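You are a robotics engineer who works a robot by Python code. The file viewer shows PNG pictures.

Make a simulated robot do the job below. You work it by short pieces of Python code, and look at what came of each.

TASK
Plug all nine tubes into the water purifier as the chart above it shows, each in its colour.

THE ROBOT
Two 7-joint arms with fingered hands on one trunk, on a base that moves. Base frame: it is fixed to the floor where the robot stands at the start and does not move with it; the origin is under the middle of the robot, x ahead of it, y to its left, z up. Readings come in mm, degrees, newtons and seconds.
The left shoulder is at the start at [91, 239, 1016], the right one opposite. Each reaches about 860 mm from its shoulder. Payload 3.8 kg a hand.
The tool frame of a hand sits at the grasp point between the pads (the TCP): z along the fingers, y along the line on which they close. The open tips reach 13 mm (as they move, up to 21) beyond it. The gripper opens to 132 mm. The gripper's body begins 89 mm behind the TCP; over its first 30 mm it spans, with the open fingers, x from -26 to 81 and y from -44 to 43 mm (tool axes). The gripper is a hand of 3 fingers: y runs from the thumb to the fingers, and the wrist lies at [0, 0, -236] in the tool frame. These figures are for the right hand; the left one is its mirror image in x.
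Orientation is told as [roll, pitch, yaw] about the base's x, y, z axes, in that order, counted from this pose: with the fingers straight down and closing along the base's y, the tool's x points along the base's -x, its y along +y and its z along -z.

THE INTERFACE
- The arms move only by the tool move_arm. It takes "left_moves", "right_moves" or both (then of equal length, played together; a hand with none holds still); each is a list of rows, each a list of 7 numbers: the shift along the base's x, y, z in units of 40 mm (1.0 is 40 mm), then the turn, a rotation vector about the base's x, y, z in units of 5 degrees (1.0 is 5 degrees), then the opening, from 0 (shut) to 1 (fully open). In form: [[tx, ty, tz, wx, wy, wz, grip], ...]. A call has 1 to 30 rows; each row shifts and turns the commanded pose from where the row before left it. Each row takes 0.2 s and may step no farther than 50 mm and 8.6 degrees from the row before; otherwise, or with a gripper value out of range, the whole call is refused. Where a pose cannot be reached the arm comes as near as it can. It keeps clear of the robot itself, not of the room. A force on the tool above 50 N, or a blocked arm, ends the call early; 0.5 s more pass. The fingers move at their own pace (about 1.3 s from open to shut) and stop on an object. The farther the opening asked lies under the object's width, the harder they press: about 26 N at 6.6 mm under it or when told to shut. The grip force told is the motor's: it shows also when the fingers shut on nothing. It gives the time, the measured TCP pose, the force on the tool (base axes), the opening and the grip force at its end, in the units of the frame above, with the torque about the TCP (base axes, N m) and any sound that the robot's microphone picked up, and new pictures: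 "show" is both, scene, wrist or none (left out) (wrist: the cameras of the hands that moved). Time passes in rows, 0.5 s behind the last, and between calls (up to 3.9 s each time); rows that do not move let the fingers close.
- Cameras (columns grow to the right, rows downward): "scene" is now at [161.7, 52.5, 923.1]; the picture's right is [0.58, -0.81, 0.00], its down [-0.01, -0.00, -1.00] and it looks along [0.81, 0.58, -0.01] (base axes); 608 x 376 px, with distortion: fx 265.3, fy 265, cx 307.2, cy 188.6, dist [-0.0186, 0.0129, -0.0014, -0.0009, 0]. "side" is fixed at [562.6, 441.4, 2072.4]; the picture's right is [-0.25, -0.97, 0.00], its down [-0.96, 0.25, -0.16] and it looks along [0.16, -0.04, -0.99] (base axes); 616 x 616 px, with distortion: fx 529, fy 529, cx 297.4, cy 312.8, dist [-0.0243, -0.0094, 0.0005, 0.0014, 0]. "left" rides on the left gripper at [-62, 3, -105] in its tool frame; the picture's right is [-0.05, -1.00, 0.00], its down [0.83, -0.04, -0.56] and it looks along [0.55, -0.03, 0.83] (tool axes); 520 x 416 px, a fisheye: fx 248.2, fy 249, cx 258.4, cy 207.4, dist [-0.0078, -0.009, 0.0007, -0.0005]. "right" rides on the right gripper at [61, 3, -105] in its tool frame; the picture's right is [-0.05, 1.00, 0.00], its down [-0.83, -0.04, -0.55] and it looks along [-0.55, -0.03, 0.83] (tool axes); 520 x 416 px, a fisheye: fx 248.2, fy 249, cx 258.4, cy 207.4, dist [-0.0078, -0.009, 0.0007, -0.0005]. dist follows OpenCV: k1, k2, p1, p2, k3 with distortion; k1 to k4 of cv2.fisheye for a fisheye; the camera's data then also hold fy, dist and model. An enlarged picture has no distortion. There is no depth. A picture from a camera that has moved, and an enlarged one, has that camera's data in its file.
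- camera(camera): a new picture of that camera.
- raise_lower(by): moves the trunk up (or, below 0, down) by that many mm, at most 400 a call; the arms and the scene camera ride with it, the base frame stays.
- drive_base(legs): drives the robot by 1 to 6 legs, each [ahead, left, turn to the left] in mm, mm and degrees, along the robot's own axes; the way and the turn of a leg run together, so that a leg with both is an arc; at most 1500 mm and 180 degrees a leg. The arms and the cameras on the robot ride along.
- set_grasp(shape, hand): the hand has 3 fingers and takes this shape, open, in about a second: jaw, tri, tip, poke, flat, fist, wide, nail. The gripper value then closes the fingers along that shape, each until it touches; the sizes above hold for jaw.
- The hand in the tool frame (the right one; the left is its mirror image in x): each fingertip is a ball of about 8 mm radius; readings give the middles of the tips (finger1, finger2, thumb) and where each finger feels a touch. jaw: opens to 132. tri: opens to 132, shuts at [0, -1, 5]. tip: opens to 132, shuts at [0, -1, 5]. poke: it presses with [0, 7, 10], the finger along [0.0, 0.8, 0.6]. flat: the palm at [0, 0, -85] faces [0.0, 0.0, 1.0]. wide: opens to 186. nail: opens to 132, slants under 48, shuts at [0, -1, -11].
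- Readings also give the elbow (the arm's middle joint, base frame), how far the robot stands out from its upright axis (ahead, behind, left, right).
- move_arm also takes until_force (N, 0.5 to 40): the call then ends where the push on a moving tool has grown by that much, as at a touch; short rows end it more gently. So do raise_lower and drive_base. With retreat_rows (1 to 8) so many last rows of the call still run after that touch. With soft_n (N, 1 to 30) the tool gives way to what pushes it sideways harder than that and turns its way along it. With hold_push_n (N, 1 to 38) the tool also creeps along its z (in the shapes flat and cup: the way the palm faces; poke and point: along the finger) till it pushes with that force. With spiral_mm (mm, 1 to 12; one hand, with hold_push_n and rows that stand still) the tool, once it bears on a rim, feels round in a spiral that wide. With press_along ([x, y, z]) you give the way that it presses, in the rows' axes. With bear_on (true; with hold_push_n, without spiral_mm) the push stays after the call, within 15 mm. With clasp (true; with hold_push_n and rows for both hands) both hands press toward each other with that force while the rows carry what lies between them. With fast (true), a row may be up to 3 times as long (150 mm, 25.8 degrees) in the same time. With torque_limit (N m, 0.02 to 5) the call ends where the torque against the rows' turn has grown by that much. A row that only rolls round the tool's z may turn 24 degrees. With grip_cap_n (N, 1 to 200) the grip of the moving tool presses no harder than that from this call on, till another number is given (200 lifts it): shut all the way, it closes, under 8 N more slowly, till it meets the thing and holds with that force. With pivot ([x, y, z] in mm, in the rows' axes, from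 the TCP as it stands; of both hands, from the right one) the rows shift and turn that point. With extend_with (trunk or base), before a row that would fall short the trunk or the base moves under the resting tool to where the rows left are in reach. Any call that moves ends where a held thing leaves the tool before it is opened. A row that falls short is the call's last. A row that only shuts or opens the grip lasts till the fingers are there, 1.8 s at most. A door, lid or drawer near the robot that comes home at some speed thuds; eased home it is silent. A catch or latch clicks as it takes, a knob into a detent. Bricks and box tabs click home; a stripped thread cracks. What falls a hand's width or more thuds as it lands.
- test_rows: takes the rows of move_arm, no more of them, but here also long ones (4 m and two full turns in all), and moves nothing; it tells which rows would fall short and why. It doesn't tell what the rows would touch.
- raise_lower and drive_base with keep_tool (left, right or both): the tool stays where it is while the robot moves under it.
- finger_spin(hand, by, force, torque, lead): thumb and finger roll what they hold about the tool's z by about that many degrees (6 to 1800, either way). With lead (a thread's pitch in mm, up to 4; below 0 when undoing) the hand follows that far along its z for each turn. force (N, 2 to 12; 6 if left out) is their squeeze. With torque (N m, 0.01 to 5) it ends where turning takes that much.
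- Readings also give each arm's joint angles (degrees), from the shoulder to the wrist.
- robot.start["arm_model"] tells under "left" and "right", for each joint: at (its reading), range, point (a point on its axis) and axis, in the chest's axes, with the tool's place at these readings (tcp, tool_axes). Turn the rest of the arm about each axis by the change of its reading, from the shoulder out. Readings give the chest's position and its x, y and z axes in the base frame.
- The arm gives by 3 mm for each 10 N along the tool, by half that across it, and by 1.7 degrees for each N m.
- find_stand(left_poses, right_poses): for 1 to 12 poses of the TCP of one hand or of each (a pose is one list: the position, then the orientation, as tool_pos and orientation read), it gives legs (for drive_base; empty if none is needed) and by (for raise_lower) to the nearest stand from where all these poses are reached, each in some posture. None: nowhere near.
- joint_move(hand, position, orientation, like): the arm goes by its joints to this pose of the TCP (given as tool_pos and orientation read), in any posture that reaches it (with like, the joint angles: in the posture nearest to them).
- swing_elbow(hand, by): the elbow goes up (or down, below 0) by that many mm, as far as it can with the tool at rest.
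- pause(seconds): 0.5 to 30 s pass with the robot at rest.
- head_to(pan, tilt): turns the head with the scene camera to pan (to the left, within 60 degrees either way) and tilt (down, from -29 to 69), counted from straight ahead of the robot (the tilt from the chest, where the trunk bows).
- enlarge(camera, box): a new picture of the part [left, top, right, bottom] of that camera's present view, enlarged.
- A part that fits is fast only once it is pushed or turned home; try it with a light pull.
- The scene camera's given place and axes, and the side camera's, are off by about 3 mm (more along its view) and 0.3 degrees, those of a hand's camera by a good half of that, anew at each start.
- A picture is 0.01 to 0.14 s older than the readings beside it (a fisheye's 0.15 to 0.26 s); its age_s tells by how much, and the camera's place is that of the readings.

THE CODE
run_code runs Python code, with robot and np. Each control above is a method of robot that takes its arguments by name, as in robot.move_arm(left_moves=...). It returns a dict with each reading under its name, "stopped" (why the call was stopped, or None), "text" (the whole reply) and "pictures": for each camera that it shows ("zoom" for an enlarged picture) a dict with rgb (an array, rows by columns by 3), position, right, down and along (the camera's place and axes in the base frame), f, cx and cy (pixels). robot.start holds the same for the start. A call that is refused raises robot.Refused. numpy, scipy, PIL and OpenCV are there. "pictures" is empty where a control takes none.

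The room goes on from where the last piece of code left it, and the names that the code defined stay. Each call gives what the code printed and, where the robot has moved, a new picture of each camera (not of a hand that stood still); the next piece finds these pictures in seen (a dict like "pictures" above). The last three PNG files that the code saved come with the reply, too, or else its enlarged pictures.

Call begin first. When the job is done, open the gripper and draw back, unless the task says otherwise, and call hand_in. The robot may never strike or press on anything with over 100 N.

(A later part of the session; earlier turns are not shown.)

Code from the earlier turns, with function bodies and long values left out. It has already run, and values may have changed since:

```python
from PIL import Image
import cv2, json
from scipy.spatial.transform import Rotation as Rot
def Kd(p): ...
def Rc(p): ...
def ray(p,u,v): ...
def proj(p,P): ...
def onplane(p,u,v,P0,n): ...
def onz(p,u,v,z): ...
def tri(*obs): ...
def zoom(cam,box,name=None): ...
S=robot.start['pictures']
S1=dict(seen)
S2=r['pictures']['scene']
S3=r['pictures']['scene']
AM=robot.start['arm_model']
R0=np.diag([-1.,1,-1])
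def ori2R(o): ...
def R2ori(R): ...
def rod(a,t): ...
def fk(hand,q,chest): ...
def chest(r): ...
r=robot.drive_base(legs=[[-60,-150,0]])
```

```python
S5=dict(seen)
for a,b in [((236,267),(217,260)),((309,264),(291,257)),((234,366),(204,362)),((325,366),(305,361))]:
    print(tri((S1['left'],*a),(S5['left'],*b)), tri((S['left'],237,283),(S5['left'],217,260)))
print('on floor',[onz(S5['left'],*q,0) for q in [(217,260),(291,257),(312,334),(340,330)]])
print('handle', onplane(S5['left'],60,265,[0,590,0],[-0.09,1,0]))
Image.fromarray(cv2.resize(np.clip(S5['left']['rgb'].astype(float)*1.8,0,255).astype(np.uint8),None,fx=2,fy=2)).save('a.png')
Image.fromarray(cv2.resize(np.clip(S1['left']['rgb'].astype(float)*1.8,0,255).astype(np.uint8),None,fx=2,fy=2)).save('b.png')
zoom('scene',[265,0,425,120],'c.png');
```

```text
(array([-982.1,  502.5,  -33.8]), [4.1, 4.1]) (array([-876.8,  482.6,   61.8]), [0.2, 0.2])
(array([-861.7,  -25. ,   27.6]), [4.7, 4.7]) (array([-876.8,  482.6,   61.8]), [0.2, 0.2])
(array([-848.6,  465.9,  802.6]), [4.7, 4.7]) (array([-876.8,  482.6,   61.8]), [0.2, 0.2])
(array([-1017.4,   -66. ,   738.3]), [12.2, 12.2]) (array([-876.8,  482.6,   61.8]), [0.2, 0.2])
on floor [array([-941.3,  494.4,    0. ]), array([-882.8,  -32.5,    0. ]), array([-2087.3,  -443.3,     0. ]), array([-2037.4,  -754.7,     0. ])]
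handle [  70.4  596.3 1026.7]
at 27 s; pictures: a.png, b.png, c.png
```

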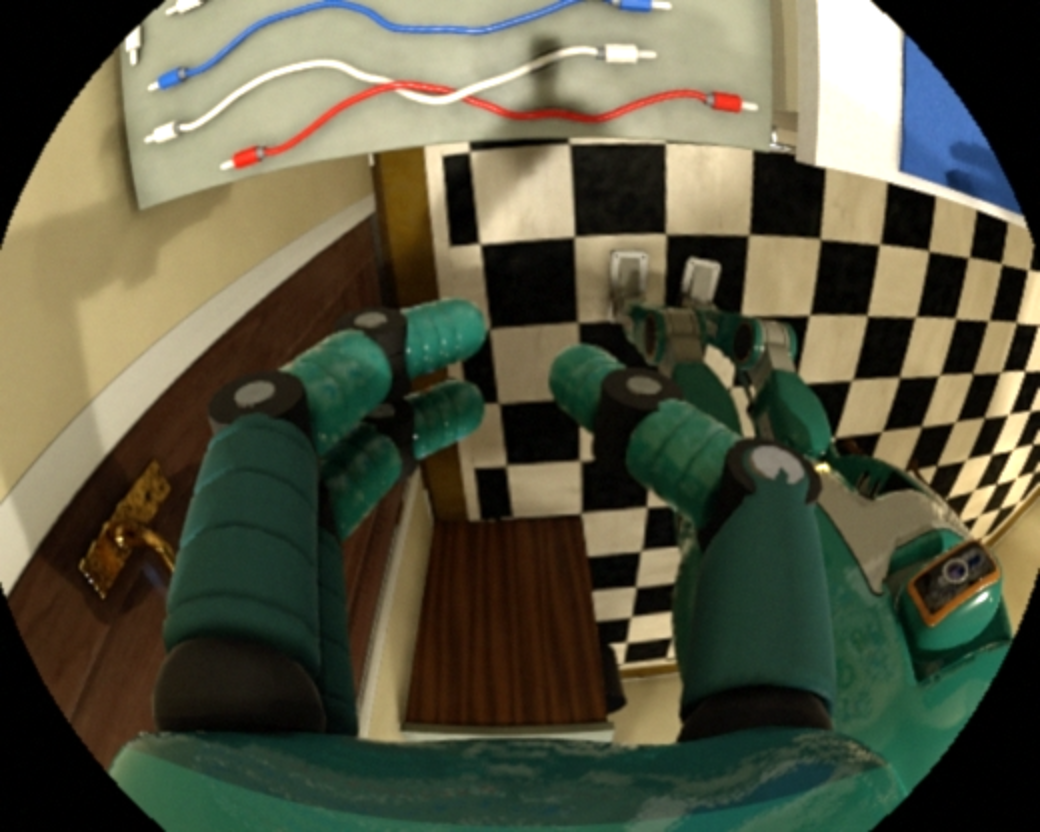

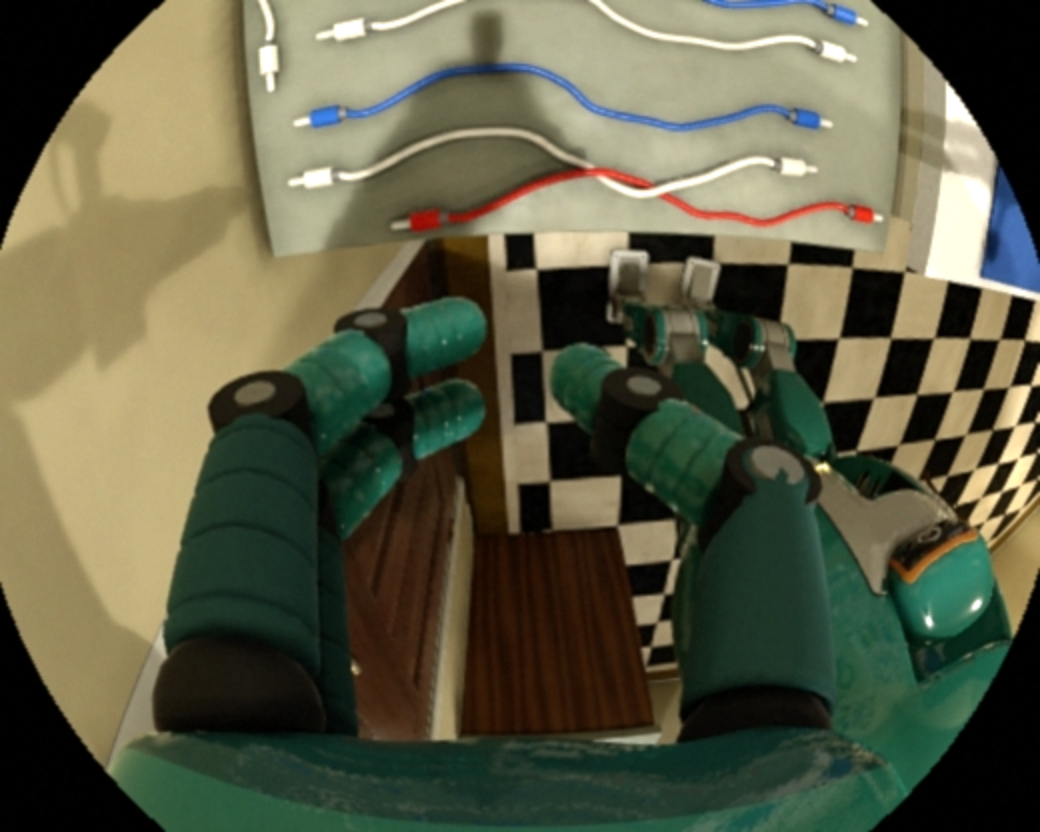

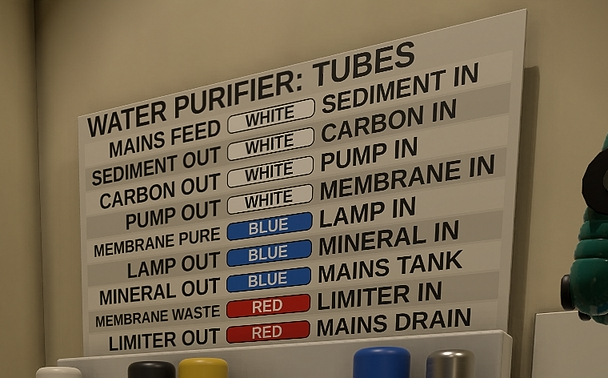

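```python
from scipy.optimize import least_squares
TH=np.radians(5.3); NX=np.array([np.cos(TH),np.sin(TH),0]); NY=np.array([-np.sin(TH),np.cos(TH),0]); NZ=np.array([0,0,1.])
P00=np.array([777.5,555.5,0])
def port(c,row): return P00-NY*60*c+NZ*(901+45*row)
def toolR(yaw,alpha):
    # right hand, camera behind; plug points along yaw; fingers lean forward by alpha
    return Rot.from_euler('z',yaw,degrees=True).as_matrix()@Rot.from_euler('y',-alpha,degrees=True).as_matrix()@R0
def chest_at(x,y,h,cp=(-11,0,1177),pitch=9):
    Rz=Rot.from_euler('z',h,degrees=True).as_matrix();Ry=Rot.from_euler('y',pitch,degrees=True).as_matrix()
    return (np.array([x,y,0])+Rz@np.array(cp),(Rz@Ry).T)
def ik(hand,P,R,ch,q0,iters=60,null=0.3):
    rg=np.array(AM[hand]['range']);q=np.array(q0,float);mid=rg.mean(1);hw=(rg[:,1]-rg[:,0])/2
    for it in range(iters):
        p,Rr,pts,ax=fk(hand,q,ch)
        e=np.r_[(P-p)/300,Rot.from_matrix(R@Rr.T).as_rotvec()]
        J=np.vstack([np.cross(ax,p-pts).T/300,ax.T])
        Jp=J.T@np.linalg.inv(J@J.T+1e-4*np.eye(6))
        u=(q-mid)/hw; g=-u**5
        dq=Jp@e+(np.eye(7)-Jp@J)@g*null*(it<iters-8)
        dq*=min(1,0.3/max(1e-9,abs(dq).max()))
        q=np.clip(q+np.degrees(dq),rg[:,0],rg[:,1])
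    p,Rr,pts,ax=fk(hand,q,ch)
    err=np.linalg.norm(P-p)+np.degrees(np.linalg.norm(Rot.from_matrix(R@Rr.T).as_rotvec()))
    return q,err,np.minimum(q-rg[:,0],rg[:,1]-q).min(),pts[3]
targets={}
for c in [0,3,7]:
    for row in [0,2]: targets[f'p{c}{row}']=(port(c,row)-NX*20,toolR(5.3,12))
for n,(x,y,yaw) in dict(R1a=(680,580,100),R1b=(795,235,-65),B1a=(604,565,95),B1b=(640,200,-85),W3b=(519,168,-85),W4a=(367,560,95),R2a=(325,475,95),W1b=(470,600,185),mid=(500,350,180)).items(): targets[n]=(np.array([x,y,868.]),toolR(yaw,10))
for st in [(80,230,45),(80,230,60),(40,240,75),(130,180,45)]:
    ch=chest_at(*st); print(st,fk('right',[0]*7,ch)[2][1])
    for n,(P,R) in targets.items():
        best=None
        for q7 in [-100,0,100]:
            s=ik('right',P,R,ch,[60,60,-40,70,60,-80,q7],40)
            if best is None or (s[1]>2,-s[2])<(best[1]>2,-best[2]): best=s
        print('   ',n,best[0].round(),round(best[1],1),round(best[2]),best[3].round())
```

```text
(80, 230, 45) [ 257.9   64.4 1173.9]
    p00 [ 87.  24. -47.  22.  52. -83. -38.] 24.4 20 [ 509.  299. 1145.]
    p02 [ 94.  28. -49.  24.  56. -91. -38.] 22.7 22 [ 515.  297. 1192.]
    p30 [ 77.  62. -68.  71.  78. -78. -24.] 0.0 37 [ 593.  104. 1167.]
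    p32 [ 89.  67. -73.  71.  86. -84. -26.] 0.0 31 [ 592.  102. 1222.]
    p70 [ 43.  93. -45.  89.  86. -69. -40.] 0.0 46 [ 549.  -82. 1198.]
    p72 [ 52.  98. -45.  89.  92. -78. -42.] 0.0 37 [ 542.  -86. 1235.]
    R1a [  88.   20.  -56.   13.   80.  -77. -137.] 0.7 11 [ 490.  317. 1142.]
    R1b [ 70.  71. -69.  68.  84. -83.  33.] 0.0 32 [ 591.   47. 1163.]
    B1a [  81.   38.  -67.   62.   83.  -75. -100.] 0.0 40 [ 553.  232. 1130.]
    B1b [ 60.  86. -65. 109.  85. -82.  78.] 0.0 33 [ 571.  -37. 1191.]
    W3b [ 39.  89. -46. 135.  80. -87.  98.] 0.0 9 [ 551.  -79. 1174.]
    W4a [ 88.  32. -80.  97.  76. -74. -55.] 0.0 41 [ 531.  271. 1147.]
    R2a [ 86.  38. -82. 119.  71. -75. -39.] 0.0 25 [ 551.  241. 1150.]
    W1b [  71.    6.  -20.   54.   40. -109.  167.] 0.0 5 [ 439.  319. 1042.]
    mid [  71.   68.  -70.  114.   92.  -77. -166.] 0.0 6 [ 592.   61. 1158.]
(80, 230, 60) [ 294.7  116.1 1173.9]
    p00 [ 79.  56. -67.  53.  77. -80. -21.] 0.0 35 [ 594.  274. 1160.]
    p02 [ 90.  60. -73.  54.  84. -87. -22.] 0.0 28 [ 595.  273. 1214.]
    p30 [ 57.  86. -56.  88.  81. -75. -17.] 0.0 40 [ 623.   95. 1188.]
    p32 [ 69.  91. -59.  89.  87. -84. -20.] 0.0 31 [ 619.   91. 1230.]
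    p70 [ 28. 120. -63.  98. 110. -40. -44.] 0.0 27 [ 558.  -11. 1315.]
    p72 [ 52. 127. -72.  99. 111. -56. -48.] 0.0 20 [ 528.  -39. 1333.]
    R1a [  71.   56.  -59.   61.   86.  -76. -112.] 0.0 39 [ 598.  256. 1131.]
    R1b [ 38.  93. -47.  83.  89. -77.  37.] 0.0 38 [ 612.   41. 1193.]
    B1a [ 70.  62. -63.  84.  83. -73. -89.] 0.0 42 [ 609.  228. 1138.]
    B1b [-17. 102.   2. 117.  89. -74.  80.] 0.0 27 [ 581.  -22. 1232.]
    W3b [-35.  91.  20. 142.  77. -82.  99.] 0.0 2 [ 558.  -71. 1197.]
    W4a [ 80.  49. -76. 112.  73. -76. -44.] 0.0 32 [ 575.  305. 1143.]
    R2a [ 79.  53. -80. 131.  67. -78. -27.] 0.0 13 [ 586.  289. 1148.]
    W1b [  79.   47.  -71.   79.   93.  -81. -169.] 0.0 3 [ 570.  313. 1140.]
    mid [  45.   87.  -49.  126.   91.  -74. -161.] 0.0 11 [ 619.   70. 1171.]
(40, 240, 75) [ 276.9  185.6 1173.9]
    p00 [ 60.  81. -56.  66.  82. -77. -20.] 0.0 38 [ 595.  276. 1173.]
    p02 [ 72.  86. -62.  67.  86. -85. -22.] 0.0 30 [ 593.  273. 1219.]
    p30 [ 17. 111. -41.  89. 102. -54. -25.] 0.0 36 [ 583.  148. 1273.]
    p32 [ 35. 119. -51.  90. 108. -63. -30.] 0.0 28 [ 565.  134. 1313.]
    p70 [  61.  131. -113.   91.  127.  -35.  -67.] 0.0 16 [ 530.   60. 1325.]
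    p72 [  66.  141. -102.   91.  120.  -52.  -64.] 0.0 6 [ 495.   24. 1341.]
    R1a [  48.   79.  -44.   72.   91.  -73. -113.] 0.0 42 [ 596.  258. 1144.]
    R1b [-30.  86.  23.  78.  84. -80.  29.] 0.0 35 [ 577.   63. 1172.]
    B1a [ 44.  85. -45.  94.  88. -69. -91.] 0.0 46 [ 601.  231. 1161.]
    B1b [ 27. 129. -78. 119. 108. -38.  64.] 0.0 18 [ 537.  115. 1353.]
    W3b [ 16. 137. -77. 144.  77. -26.  99.] 0.3 0 [ 512.  131. 1389.]
    W4a [ 61.  73. -62. 126.  71. -76. -42.] 0.0 18 [ 582.  312. 1143.]
    R2a [ 55.  75. -61. 144.  63. -80. -28.] 0.4 0 [ 588.  290. 1135.]
    W1b [  62.   72.  -58.   94.   94.  -79. -167.] 0.0 5 [ 581.  317. 1146.]
    mid [  36.  118.  -63.  131.  103.  -45. -172.] 2.4 0 [ 569.  132. 1304.]
(130, 180, 45) [ 307.9   14.4 1173.9]
    p00 [ 94.  15. -68.  10.  73. -78. -36.] 25.3 8 [ 513.  293. 1159.]
    p02 [ 98.  21. -58.  19.  64. -89. -33.] 26.2 17 [ 532.  280. 1201.]
    p30 [ 81.  58. -73.  75.  78. -79. -15.] 0.0 36 [ 639.   86. 1172.]
    p32 [ 93.  62. -77.  76.  87. -84. -16.] 0.0 31 [ 638.   84. 1229.]
    p70 [ 49.  92. -50. 100.  82. -71. -26.] 0.0 44 [ 604. -122. 1200.]
    p72 [ 58.  97. -49. 101.  89. -80. -29.] 0.0 35 [ 597. -127. 1238.]
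    R1a [  88.   16.  -53.   19.   73.  -78. -128.] 10.9 17 [ 524.  280. 1135.]
    R1b [ 74.  69. -74.  77.  85. -83.  45.] 0.0 32 [ 643.   14. 1170.]
    B1a [ 84.  29. -68.  56.  81. -76. -96.] 0.0 39 [ 572.  229. 1129.]
    B1b [ 68.  80. -71. 114.  85. -85.  90.] 0.0 30 [ 634.  -47. 1183.]
    W3b [ 59.  79. -65. 138.  79. -89. 113.] 0.0 6 [ 629.  -61. 1161.]
    W4a [ 91.  20. -80.  86.  77. -74. -54.] 0.0 41 [ 535.  273. 1146.]
    R2a [ 91.  26. -83. 109.  73. -75. -36.] 0.0 35 [ 559.  251. 1153.]
    W1b [  80.   -3.  -19.   37.   37. -101.  167.] 0.0 5 [ 447.  312. 1080.]
    mid [  78.   59.  -76.  112.   91.  -76. -157.] 0.0 15 [ 640.   74. 1157.]
at 27 s; pictures: none, as the robot has not moved
```

```python
r=robot.drive_base(legs=[[-220,0,0]])
q=[5,10,0,30,0,0,0]
P,R,pts,ax=fk('left',q,chest(r)); print(P,R2ori(R))
try:
    r=robot.joint_move(hand='left',position=P.tolist(),orientation=R2ori(R).tolist(),like=q); print(r['text'])
except robot.Refused as e: print(e)
```

```text
[-56.3 227.6 369.4] [ 25.7   9.8 -92.1]
t: 34.0
left_tool_pos: [-56.4, 227.9, 368.6]
left_orientation: [25.6, 9.9, -91.9]
left_force: [0.9, 0.2, -0.1]
left_ft_torque: [0.0, -0.01, 0.01]
left_gripper_width: 15.7
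left_gripper_force: 0.0
left_shape: tip
left_fingertips: [[-12.3, 15.5, 4.8], [11.6, 16.1, 5.0], [-0.1, -16.6, 3.7]]
left_joint angles: [5.4, 9.8, 0.9, 29.6, 8.8, 0.0, -9.5]
left_elbow: [-262.3, 149.8, 856.6]
right_tool_pos: [154.5, -121.5, 1138.8]
right_orientation: [0.0, -0.3, 0.2]
right_force: [0.1, -0.5, 0.4]
right_ft_torque: [0.0, 0.03, 0.01]
right_gripper_width: 131.9
right_gripper_force: 0.1
right_shape: jaw
right_fingertips: [[12.1, 73.7, 4.8], [-12.7, 73.7, 4.4], [0.6, -75.8, 4.4]]
right_joint angles: [103.9, 26.0, -49.4, 80.1, 92.7, -115.1, -12.4]
right_elbow: [68.9, -380.4, 1243.9]
trunk travel left (down, up): [-475.0, 7.0]
robot x, y, heading: [-282.3, -150.0, 0.3]
stands out: [481.0, 280.0, 394.0, 313.0]
chest position: [-293.1, -146.8, 1178.0]
chest axes: [[0.9876, 0.0027, -0.1571], [-0.0027, 1.0, 0.0], [0.1571, 0.0004, 0.9876]]
head pan, tilt: [35.1, 10.0]
at 34 s; pictures: scene, right, left, side
```

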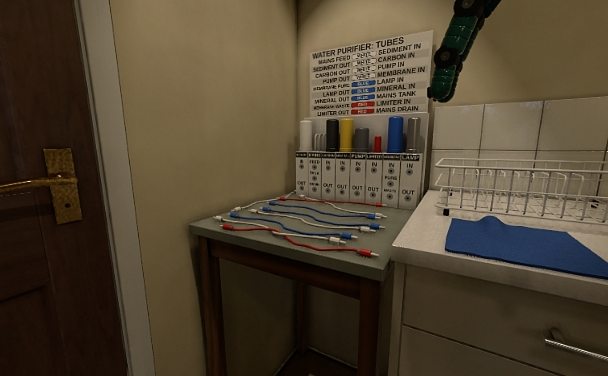

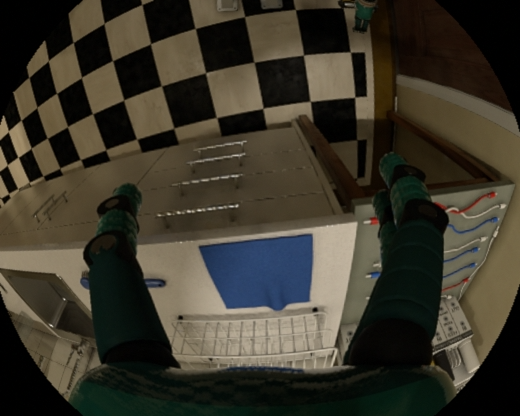

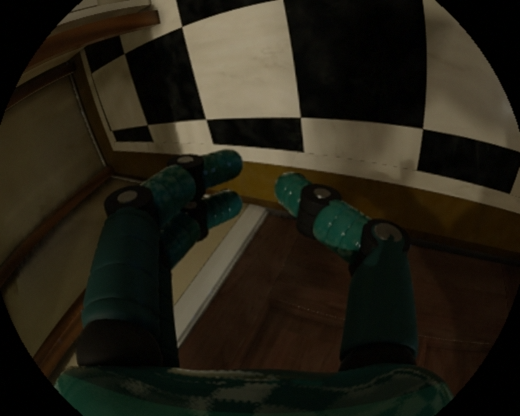

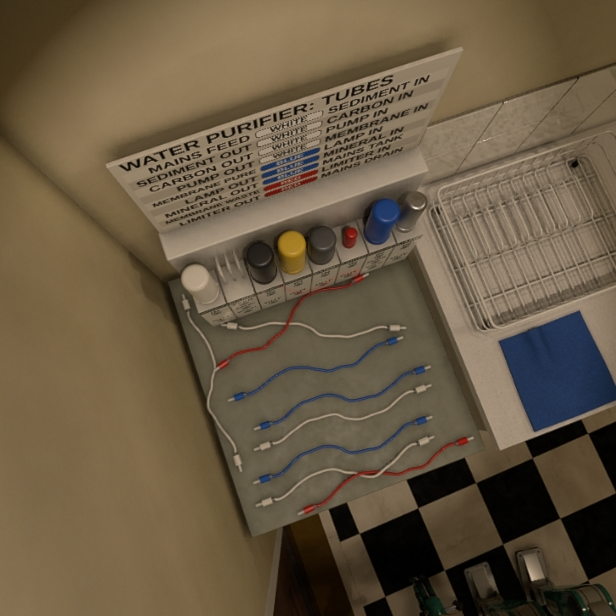

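```python
ST={'r':r,'g':1.0}
def upd(r):
    if 'right_tool_pos' in r: ST['r']=r
    return r
def pose():
    r=ST['r']; return np.array(r['right_tool_pos']),ori2R(r['right_orientation'])
def brief(r=None):
    r=r or ST['r']
    print('t',r['t'],'pos',r['right_tool_pos'],'ori',r['right_orientation'],'F',r.get('right_mean force',r['right_force']),'w',r['right_gripper_width'],'gf',r['right_gripper_force'],'q',np.round(r['right_joint angles']),'elb',np.round(r['right_elbow']),'stop',r['stopped'])
    for l in r['text'].split('\n'):
        if not any(l.startswith(k) for k in ['t:','left','right_tool','right_ori','right_force','right_mean','right_ft','right_grip','right_shape','right_fingertips','right_joint','right_elbow','trunk','robot x','stands','chest','head','right joints']): print('   >',l)
def mkrows(d,w,g,step=30,astep=6,n=None):
    d=np.array(d,float);w=np.array(w,float)
    if n is None: n=int(max(1,np.ceil(np.linalg.norm(d)/step),np.ceil(np.linalg.norm(w)/astep)))
    return [list(d/n/40)+list(w/n/5)+[g] for i in range(n)]
def run(rows,show='none',**kw):
    for i in range(0,len(rows),30):
        r=upd(robot.move_arm(right_moves=[[float(x) for x in a] for a in rows[i:i+30]],show=show,**kw))
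        if r['stopped']: print('STOPPED',r['stopped']); break
    return r
def rel(d=(0,0,0),w=(0,0,0),g=None,step=30,astep=6,n=None,still=0,**kw):
    if g is not None: ST['g']=g
    return run(mkrows(d,w,ST['g'],step,astep,n)+[[0]*6+[ST['g']]]*still,**kw)
def goto(P=None,R=None,g=None,**kw):
    p,Rr=pose()
    d=np.zeros(3) if P is None else np.array(P)-p
    w=np.zeros(3) if R is None else np.degrees(Rot.from_matrix(R@Rr.T).as_rotvec())
    return rel(d,w,g,**kw)
q=[-8,6,0,18,0,0,0]
P,R,pts,ax=fk('left',q,chest(r)); print(P,R2ori(R))
try:
    r=upd(robot.joint_move(hand='left',position=P.tolist(),orientation=R2ori(R).tolist(),like=q)); print(r['left_tool_pos'],r['left_joint angles'],r['stands out'])
except robot.Refused as e: print(e)
r=goto([4,-490,1050],toolR(-55,10)); brief(); print(r['stands out'])
r=upd(robot.set_grasp(shape='tip',hand='right')); r=rel(g=0.3); brief()
```

```text
[-360.7  188.1  329. ] [  1.2   6.3 -89.3]
[-359.6, 188.6, 328.4] [-8.4, 6.0, 0.4, 19.1, 8.3, -0.6, -8.6] [481.0, 280.0, 359.0, 313.0]
t 39.1 pos [4.5, -490.0, 1048.4] ori [0.2, -9.9, -55.1] F [-0.7, 0.5, -0.2] w 131.9 gf 0.1 q [ 88. 107. -64. 142. 103. -89.  22.] elb [-206. -689. 1290.] stop None
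[366.0, 280.0, 359.0, 616.0]
t 42.5 pos [4.9, -490.1, 1048.5] ori [0.1, -10.0, -55.1] F [-0.11, 0.12, -0.03] w 40.5 gf 0.0 q [ 88. 107. -64. 142. 103. -89.  22.] elb [-208. -691. 1292.] stop None
at 42 s; pictures: scene, right, left, side
```

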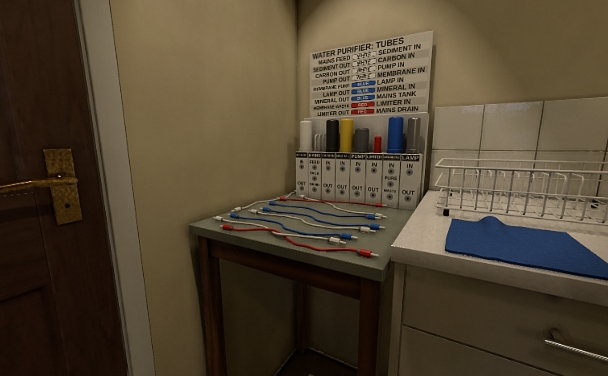

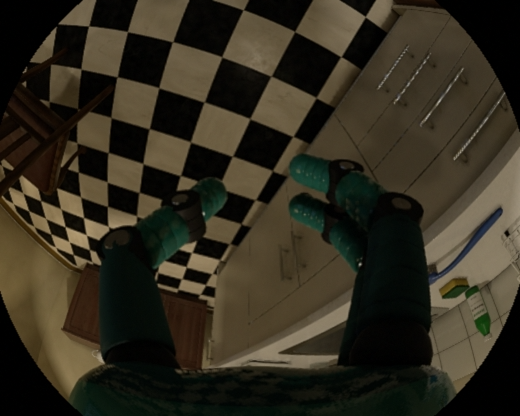

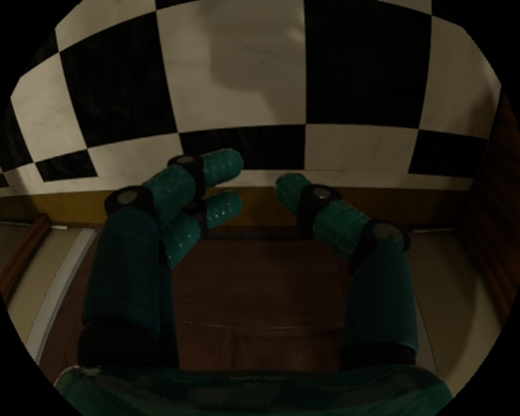

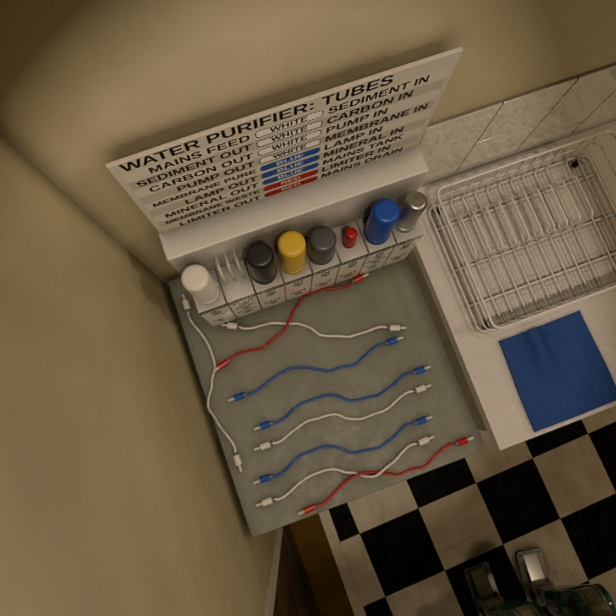

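```python
def drive_to(x,y,h=None):
    X,Y,H=ST['r']['robot x, y, heading']; c,s=np.cos(np.radians(H)),np.sin(np.radians(H))
    legs=[[c*(x-X)+s*(y-Y),-s*(x-X)+c*(y-Y),0]]
    if h is not None: legs.append([0,0,h-H])
    r=upd(robot.drive_base(legs=legs)); print(r['robot x, y, heading'],r['stands out'],r['stopped']); return r
r=upd(robot.drive_base(legs=[[0,0,59.7]])); print(r['robot x, y, heading'],r['stopped'])
r=drive_to(10,190); brief()
r=upd(robot.head_to(pan=-50,tilt=20))
```

```text
[-285.0, -147.0, 58.2] None
[13.2, 186.7, 57.8] [348.0, 280.0, 359.0, 616.0] None
t 48.3 pos [456.9, 251.0, 1049.3] ori [0.2, -10.0, 2.5] F [0.0, 0.2, 0.0] w 38.9 gf 0.0 q [ 88. 107. -64. 142. 103. -89.  22.] elb [ 510.  -35. 1294.] stop None
at 50 s; pictures: scene, right, left, side
```

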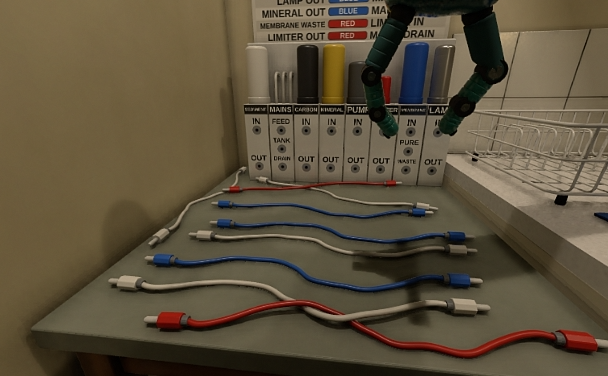

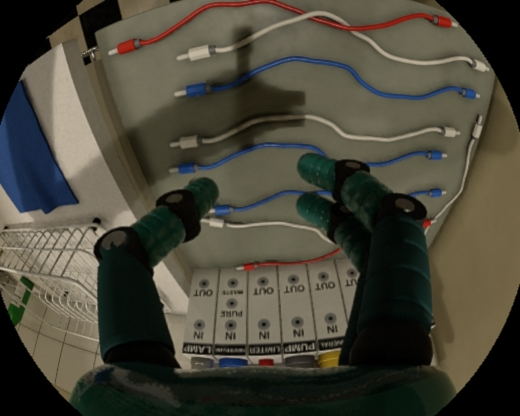

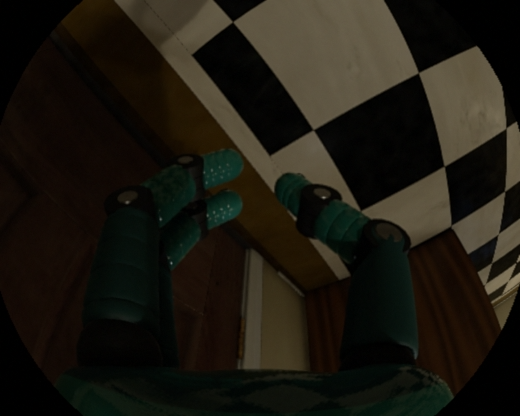

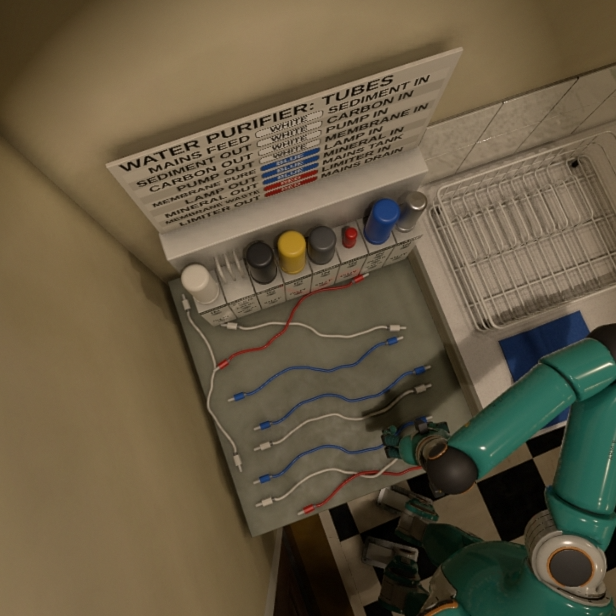

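```python
r=drive_to(70,240,60); brief()
r=goto([600,330,1010],toolR(5.3,25),g=0.8); brief()
r=upd(robot.head_to(pan=-55,tilt=15))
```

```text
[72.8, 240.2, 60.0] [348.0, 280.0, 359.0, 616.0] None
t 52.1 pos [510.7, 320.6, 1049.4] ori [0.1, -10.0, 4.7] F [-0.5, -0.2, -0.1] w 38.9 gf 0.0 q [ 88. 107. -64. 142. 103. -89.  22.] elb [ 578.   37. 1293.] stop None
t 53.3 pos [599.7, 328.6, 1007.9] ori [-0.2, -24.7, 5.8] F [0.1, 0.6, -0.8] w 105.5 gf 0.0 q [ 79. 107. -69. 139.  78. -85.  19.] elb [ 581.   38. 1282.] stop None
at 54 s; pictures: scene, right, left, side
```

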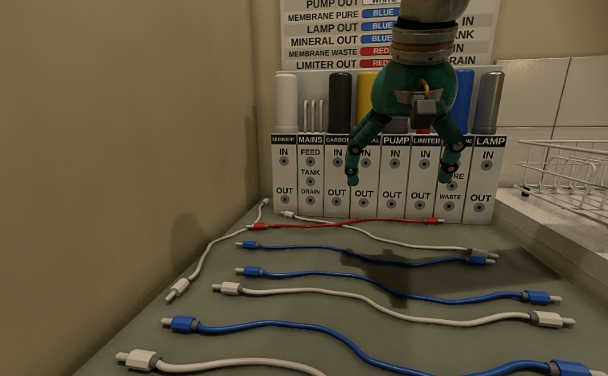

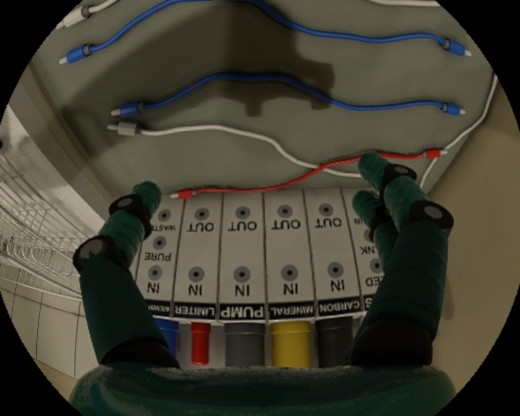

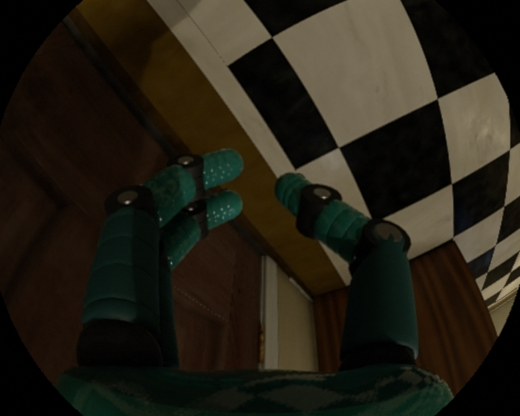

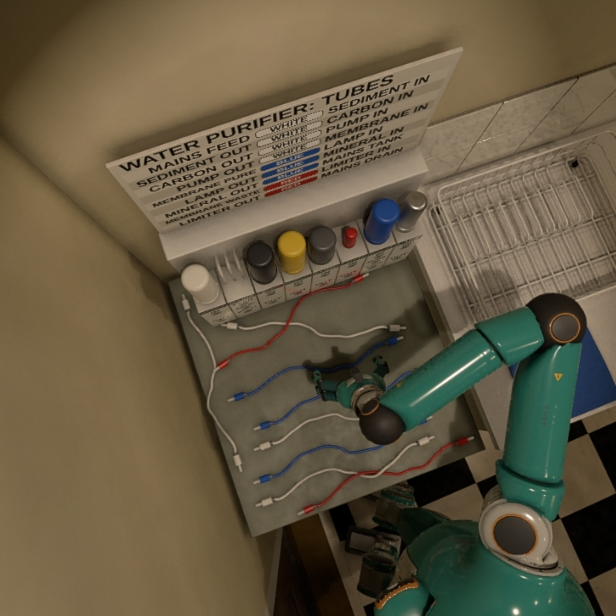

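```python
def cam(c='right'):
    r=robot.camera(camera=c); return r['pictures'][c]
def zoomat(c,P,half,name=None,base=None):
    base=base or cam(c); u,v=proj(base,P); H,W=base['rgb'].shape[:2]; hv=half*H/W if c=='scene' else half
    u=np.clip(u,half,W-half);v=np.clip(v,hv,H-hv)
    return zoom(c,[u-half,v-hv,u+half,v+hv],name)
def up(p): return p['rgb'][::-1,::-1]
def save(name,*ims,gain=1.3):
    h=max(i.shape[0] for i in ims)
    im=np.hstack([np.pad(i,((0,h-i.shape[0]),(0,4),(0,0))) for i in ims])
    Image.fromarray(np.clip(im*float(gain),0,255).astype(np.uint8)).save(name)
CAL=[]
def snap():
    r=rel(still=2); p=cam(); CAL.append((p,pose())); return p
snap()
goto(port(3,1)-NX*70+NZ*10,toolR(5.3,20)); p=snap(); brief()
z=zoomat('right',port(3,0),40); z2=zoomat('right',port(3,2),40)
save('a.png',up(p),up(z),up(z2))
z=zoomat('scene',port(1,1),50); save('b.png',z['rgb'])
```

```text
t 57.1 pos [724.3, 371.6, 955.5] ori [0.0, -20.3, 5.0] F [-0.18, -0.22, -0.03] w 105.7 gf 0.0 q [ 72.  98. -72. 108.  78. -74.  -2.] elb [ 602.   76. 1247.] stop None
at 57 s; pictures: scene, right, side, a.png, b.png
```

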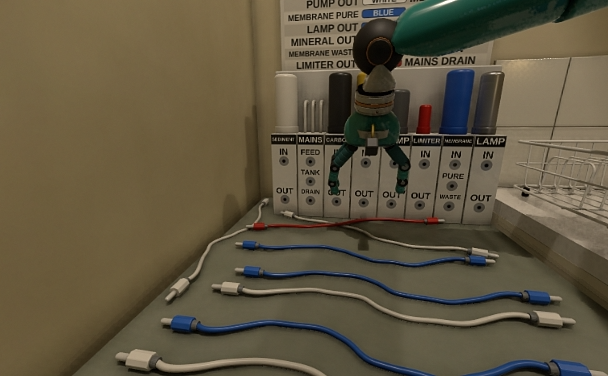

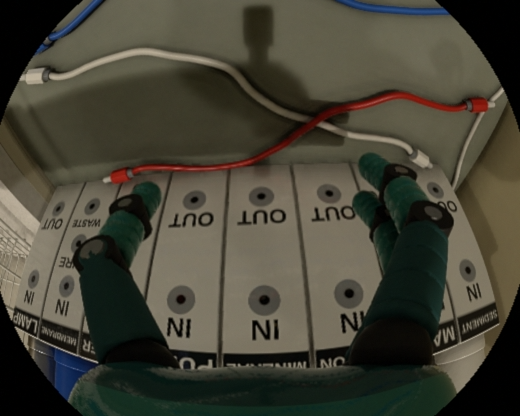

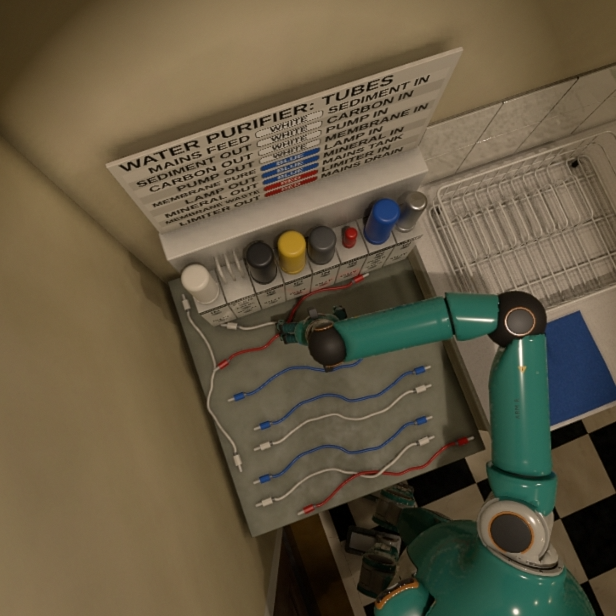

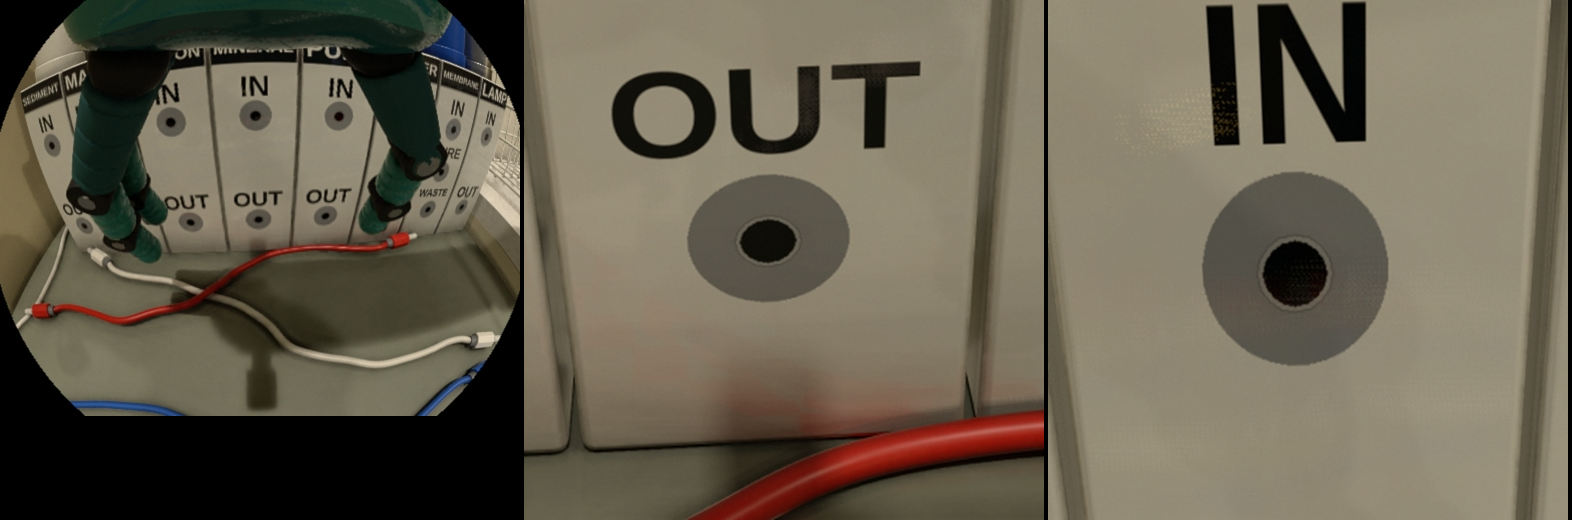

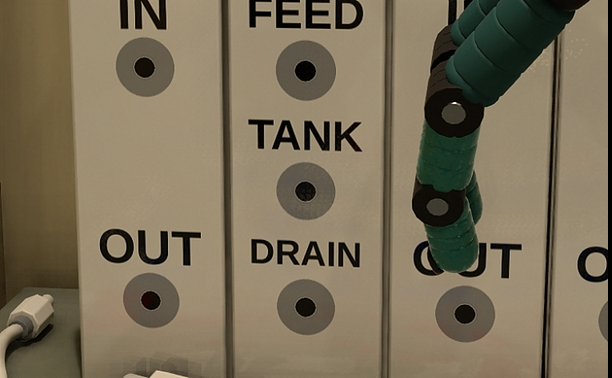

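```python
from scipy import ndimage as ndi
def rect(p,C,ex,ey,half,res):
    n=int(half/res); g=np.arange(-n,n+1)*res
    X=C+g[None,:,None]*ex+g[:,None,None]*ey
    uv=proj(p,X.reshape(-1,3)).reshape(2*n+1,2*n+1,2).astype(np.float32)
    return cv2.remap(p['rgb'],uv[...,0],uv[...,1],cv2.INTER_LINEAR),g
def findport(p,C,search=7,res=0.25):
    im,g=rect(p,C,-NY,-NZ,13.5+search,res); gr=im.astype(np.float32).mean(2)
    n=int(13.5/res); t=np.arange(-n,n+1)*res; rr=np.hypot(t[None],t[:,None])
    T=np.where(rr<3.8,0.1,np.where(rr<11,0.68,1.)).astype(np.float32); T=cv2.GaussianBlur(T,(0,0),0.4/res)
    m=cv2.matchTemplate(gr,T,cv2.TM_CCOEFF_NORMED,mask=(rr<13.5).astype(np.float32)); m=np.nan_to_num(m,posinf=0,neginf=0)
    i,j=np.unravel_index(m.argmax(),m.shape)
    if not(0<i<m.shape[0]-1 and 0<j<m.shape[1]-1): return None,0
    di=0.5*(m[i-1,j]-m[i+1,j])/(m[i-1,j]-2*m[i,j]+m[i+1,j]); dj=0.5*(m[i,j-1]-m[i,j+1])/(m[i,j-1]-2*m[i,j]+m[i,j+1])
    a=g[n]+(j+dj)*res; b=g[n]+(i+di)*res
    return proj(p,C-NY*a-NZ*b),m[i,j]
PORTS=[(c,r_) for c in range(8) for r_ in ([0,1,2] if c in(1,6) else [0,2])]
for P,yaw,al in [(port(1,1)-NX*70+NZ*10,15,15),(port(1,2)-NX*100,35,30),(port(3,2)-NX*120,-25,15),(port(5,1)-NX*70,5,10),(port(6,2)-NX*80,-20,25),(port(5,2)-NX*150,30,20),(port(4,1)-NX*100,5,35)]:
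    goto(P,toolR(yaw,al)); snap(); brief()
OBS=[]
for i,(p,ps) in enumerate(CAL):
    o=[]
    for k in PORTS:
        uv,s=findport(p,port(*k))
        if s>0.85: o.append((k,uv))
    OBS.append(o); print(i,len(o))
```

```text
t 59.1 pos [713.4, 488.5, 955.2] ori [-0.1, -15.0, 14.9] F [-0.21, 0.06, -0.24] w 105.7 gf 0.0 q [ 80.  78. -72.  88.  82. -79. -15.] elb [ 611.  178. 1215.] stop None
t 61.1 pos [683.7, 486.9, 993.1] ori [-0.1, -29.7, 35.0] F [-0.24, -0.13, 0.32] w 105.7 gf 0.0 q [ 78.  89. -70. 111.  68. -70. -18.] elb [ 610.  127. 1239.] stop None
t 64.5 pos [675.6, 364.5, 990.7] ori [0.3, -15.2, -25.0] F [0.01, 0.1, -0.04] w 105.7 gf 0.0 q [ 78.  95. -70. 110.  87. -89.  29.] elb [ 604.   92. 1256.] stop None
t 66.8 pos [734.3, 250.8, 946.4] ori [-0.1, -10.1, 5.3] F [0.29, -0.34, 0.06] w 105.7 gf 0.1 q [ 65. 114. -77. 108.  95. -62. -23.] elb [ 561.   -2. 1290.] stop None
t 68.9 pos [732.9, 190.7, 989.5] ori [0.0, -24.8, -20.2] F [0.46, 0.15, -0.11] w 105.7 gf 0.1 q [ 68. 124. -77. 121.  80. -70.  13.] elb [ 529.  -31. 1311.] stop None
t 71.9 pos [655.3, 243.8, 992.1] ori [0.0, -20.0, 29.7] F [0.25, 0.19, 0.06] w 105.7 gf 0.0 q [ 70. 132. -79. 134.  87. -53. -33.] elb [ 496.  -58. 1328.] stop None
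t 74.1 pos [699.4, 305.7, 945.9] ori [-0.1, -35.3, 5.5] F [0.17, 0.28, 0.18] w 105.7 gf 0.0 q [ 66. 108. -77. 131.  53. -71.  19.] elb [ 578.   26. 1269.] stop None
0 11
1 10
2 8
3 11
4 14
5 8
6 8
7 12
8 8
at 74 s; pictures: scene, right, side
```

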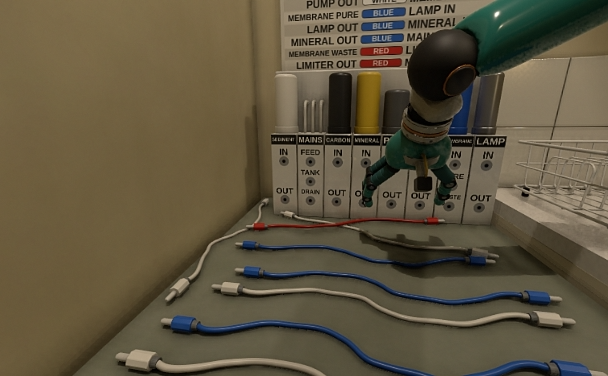

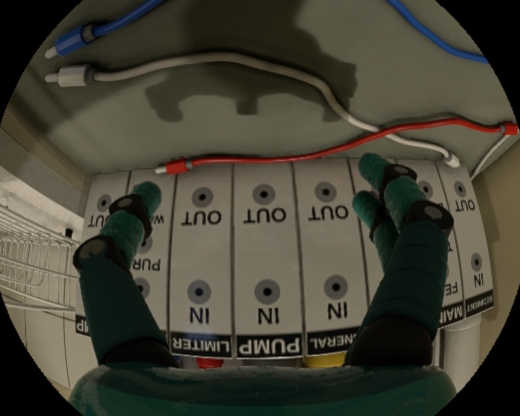

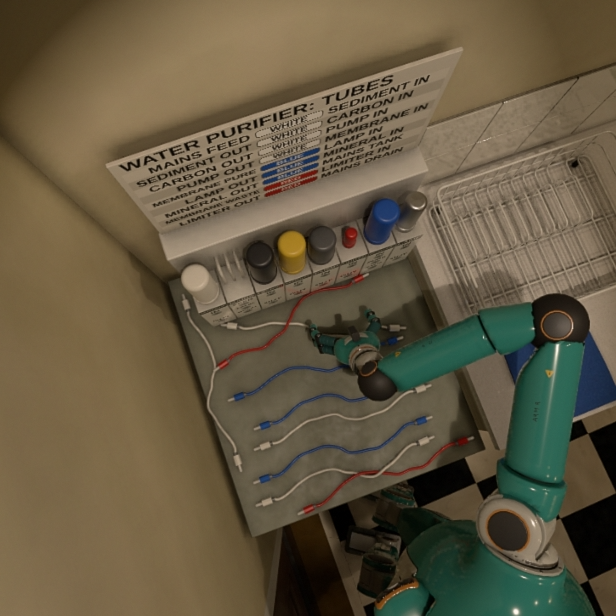

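```python
def corr(p,x):
    q=dict(p); R=Rc(p); q['position']=np.array(p['position'])+R@x[:3]; R2=R@Rot.from_rotvec(np.radians(x[3:6])).as_matrix()
    q['right'],q['down'],q['along']=R2.T; return q
def gport(k,x):
    th=np.radians(x[3]); return np.array(x[:3])+np.array([np.sin(th),-np.cos(th),0])*x[4]*k[0]+NZ*x[5]*k[1]
def resid(x):
    e=[]
    for i,((p,ps),o) in enumerate(zip(CAL,OBS)):
        q=corr(corr(p,x[6:12]),x[12+6*i:18+6*i])
        for k,uv in o: e+=list((proj(q,gport(k,x))-uv)/0.3)
        e+=list(x[12+6*i:15+6*i]/0.3)+list(x[15+6*i:18+6*i]/0.07)
    e+=list(x[6:9]/2)+list(x[9:12]/0.2)
    return np.array(e)
x0=np.r_[777.5,555.5,901,5.3,60,45,np.zeros(6+6*len(CAL))]
s=least_squares(resid,x0,loss='soft_l1'); X=s.x
np.set_printoptions(precision=2)
print(X[:6],X[6:12]); print(X[12:].reshape(-1,6)); print(np.sqrt(np.mean(s.fun**2)))
print(np.sqrt(np.diag(np.linalg.inv(s.jac.T@s.jac)))[:12])
for p,(P,R) in CAL: print(R.T@(p['position']-P), (R.T@Rc(p))[:,2])
```

```text
[778.59 556.66 898.76   5.56  59.84  45.04] [ 0.48 -2.62 -0.41 -0.04  0.06 -0.12]
[[-0.03  0.02  0.12 -0.01  0.01  0.07]
 [-0.59  0.05 -0.01 -0.01 -0.04  0.03]
 [ 0.08  0.6  -0.14 -0.07 -0.02 -0.03]
 [-0.01  0.37  0.04 -0.07 -0.01  0.02]
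 [-0.19  0.27 -0.56 -0.14 -0.02 -0.03]
 [-0.07 -0.86  0.32  0.07 -0.02 -0.03]
 [ 0.52 -0.22  0.24  0.04  0.05  0.05]
 [-0.02 -0.54 -0.11  0.14  0.04 -0.01]
 [ 0.37 -0.09 -0.06  0.02  0.03 -0.1 ]]
0.5842178899392549
[0.69 0.88 1.32 0.1  0.1  0.09 0.62 1.14 0.86 0.08 0.08 0.07]
[  61.18    4.24 -105.4 ] [-0.55 -0.03  0.83]
[  60.44    3.68 -106.8 ] [-0.55 -0.03  0.83]
[  61.9     2.92 -105.63] [-0.56 -0.03  0.83]
[  62.67    3.73 -105.86] [-0.56 -0.03  0.83]
[  61.28    3.17 -103.99] [-0.55 -0.03  0.83]
[  59.8     3.19 -106.34] [-0.56 -0.03  0.83]
[  61.84    2.87 -106.46] [-0.56 -0.03  0.83]
[  60.53    2.8  -105.36] [-0.56 -0.03  0.83]
[  60.77    3.41 -105.16] [-0.56 -0.03  0.83]
at 74 s; pictures: none, as the robot has not moved
```

```python
XC=X[6:12].copy(); GX=X[:6].copy(); GX[4]=59.9
TH=np.radians(GX[3]); YAW=GX[3]; NX=np.array([np.cos(TH),np.sin(TH),0]); NY=np.array([-np.sin(TH),np.cos(TH),0])
def port(c,row): return gport((c,row),GX)
# camera -> tool transform
TC=np.mean([R.T@(p['position']-P) for p,(P,R) in CAL],0); RCm=Rot.from_matrix([R.T@Rc(p) for p,(P,R) in CAL]).mean().as_matrix(); print(TC,RCm)
def toolpose(p):
    R=Rc(p)@RCm.T; return np.array(p['position'])-R@TC,R
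def rawcam(c='right'): return robot.camera(camera=c)['pictures'][c]
def cam(c='right'):
    p=rawcam(c)
    if c=='right':
        tp=toolpose(p); p=corr(p,XC); p['tool']=tp; ST['cam']=p; ST['camt']=ST['r']['t']
    return p
def zoomat(c,P,half,name=None,base=None):
    base=base or rawcam(c)
    if c=='right': base=cam(c)
    u,v=proj(base,P); H,W=base['rgb'].shape[:2]; hv=half*H/W if c=='scene' else half
    u=np.clip(u,half,W-half);v=np.clip(v,hv,H-hv)
    z=zoom(c,[u-half,v-hv,u+half,v+hv],name)
    if c=='right':
        d=Rc(base)@Rc(rawcam(c)).T; z=dict(z); z['position']=base['position']; z['right'],z['down'],z['along']=(d@Rc(z)).T; z['tool']=base['tool']
    return z
def pose():
    if ST.get('camt')!=ST['r']['t']: cam()
    return ST['cam']['tool']
goto([670,480,960],toolR(60,10),g=0.4); goto([675,570,915],toolR(115,10),still=2); brief(); print(pose()[0])
za=zoomat('right',[675,585,863],45); pa=cam()
goto([675,580,915],toolR(60,10),still=2); brief()
zb=zoomat('right',[675,585,863],45)
save('a.png',pa['rgb'],za['rgb'],zb['rgb'])
```

```text
[  61.16    3.34 -105.67] [[-0.05 -0.83 -0.55]
 [ 1.   -0.04 -0.03]
 [-0.   -0.56  0.83]]
t 79.1 pos [675.7, 570.5, 914.7] ori [0.3, -10.2, 114.9] F [0.28, -0.59, -0.1] w 52.8 gf 0.0 q [  79.   64.  -70.   64.   98.  -76. -129.] elb [ 599.  249. 1180.] stop None
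[675.38 569.7  915.53]
t 81.6 pos [676.7, 582.4, 915.0] ori [0.2, -10.2, 60.1] F [0.15, -0.11, 0.03] w 52.8 gf 0.0 q [ 81.  64. -74.  71.  89. -73. -65.] elb [ 596.  256. 1191.] stop None
at 82 s; pictures: scene, right, side, a.png
```

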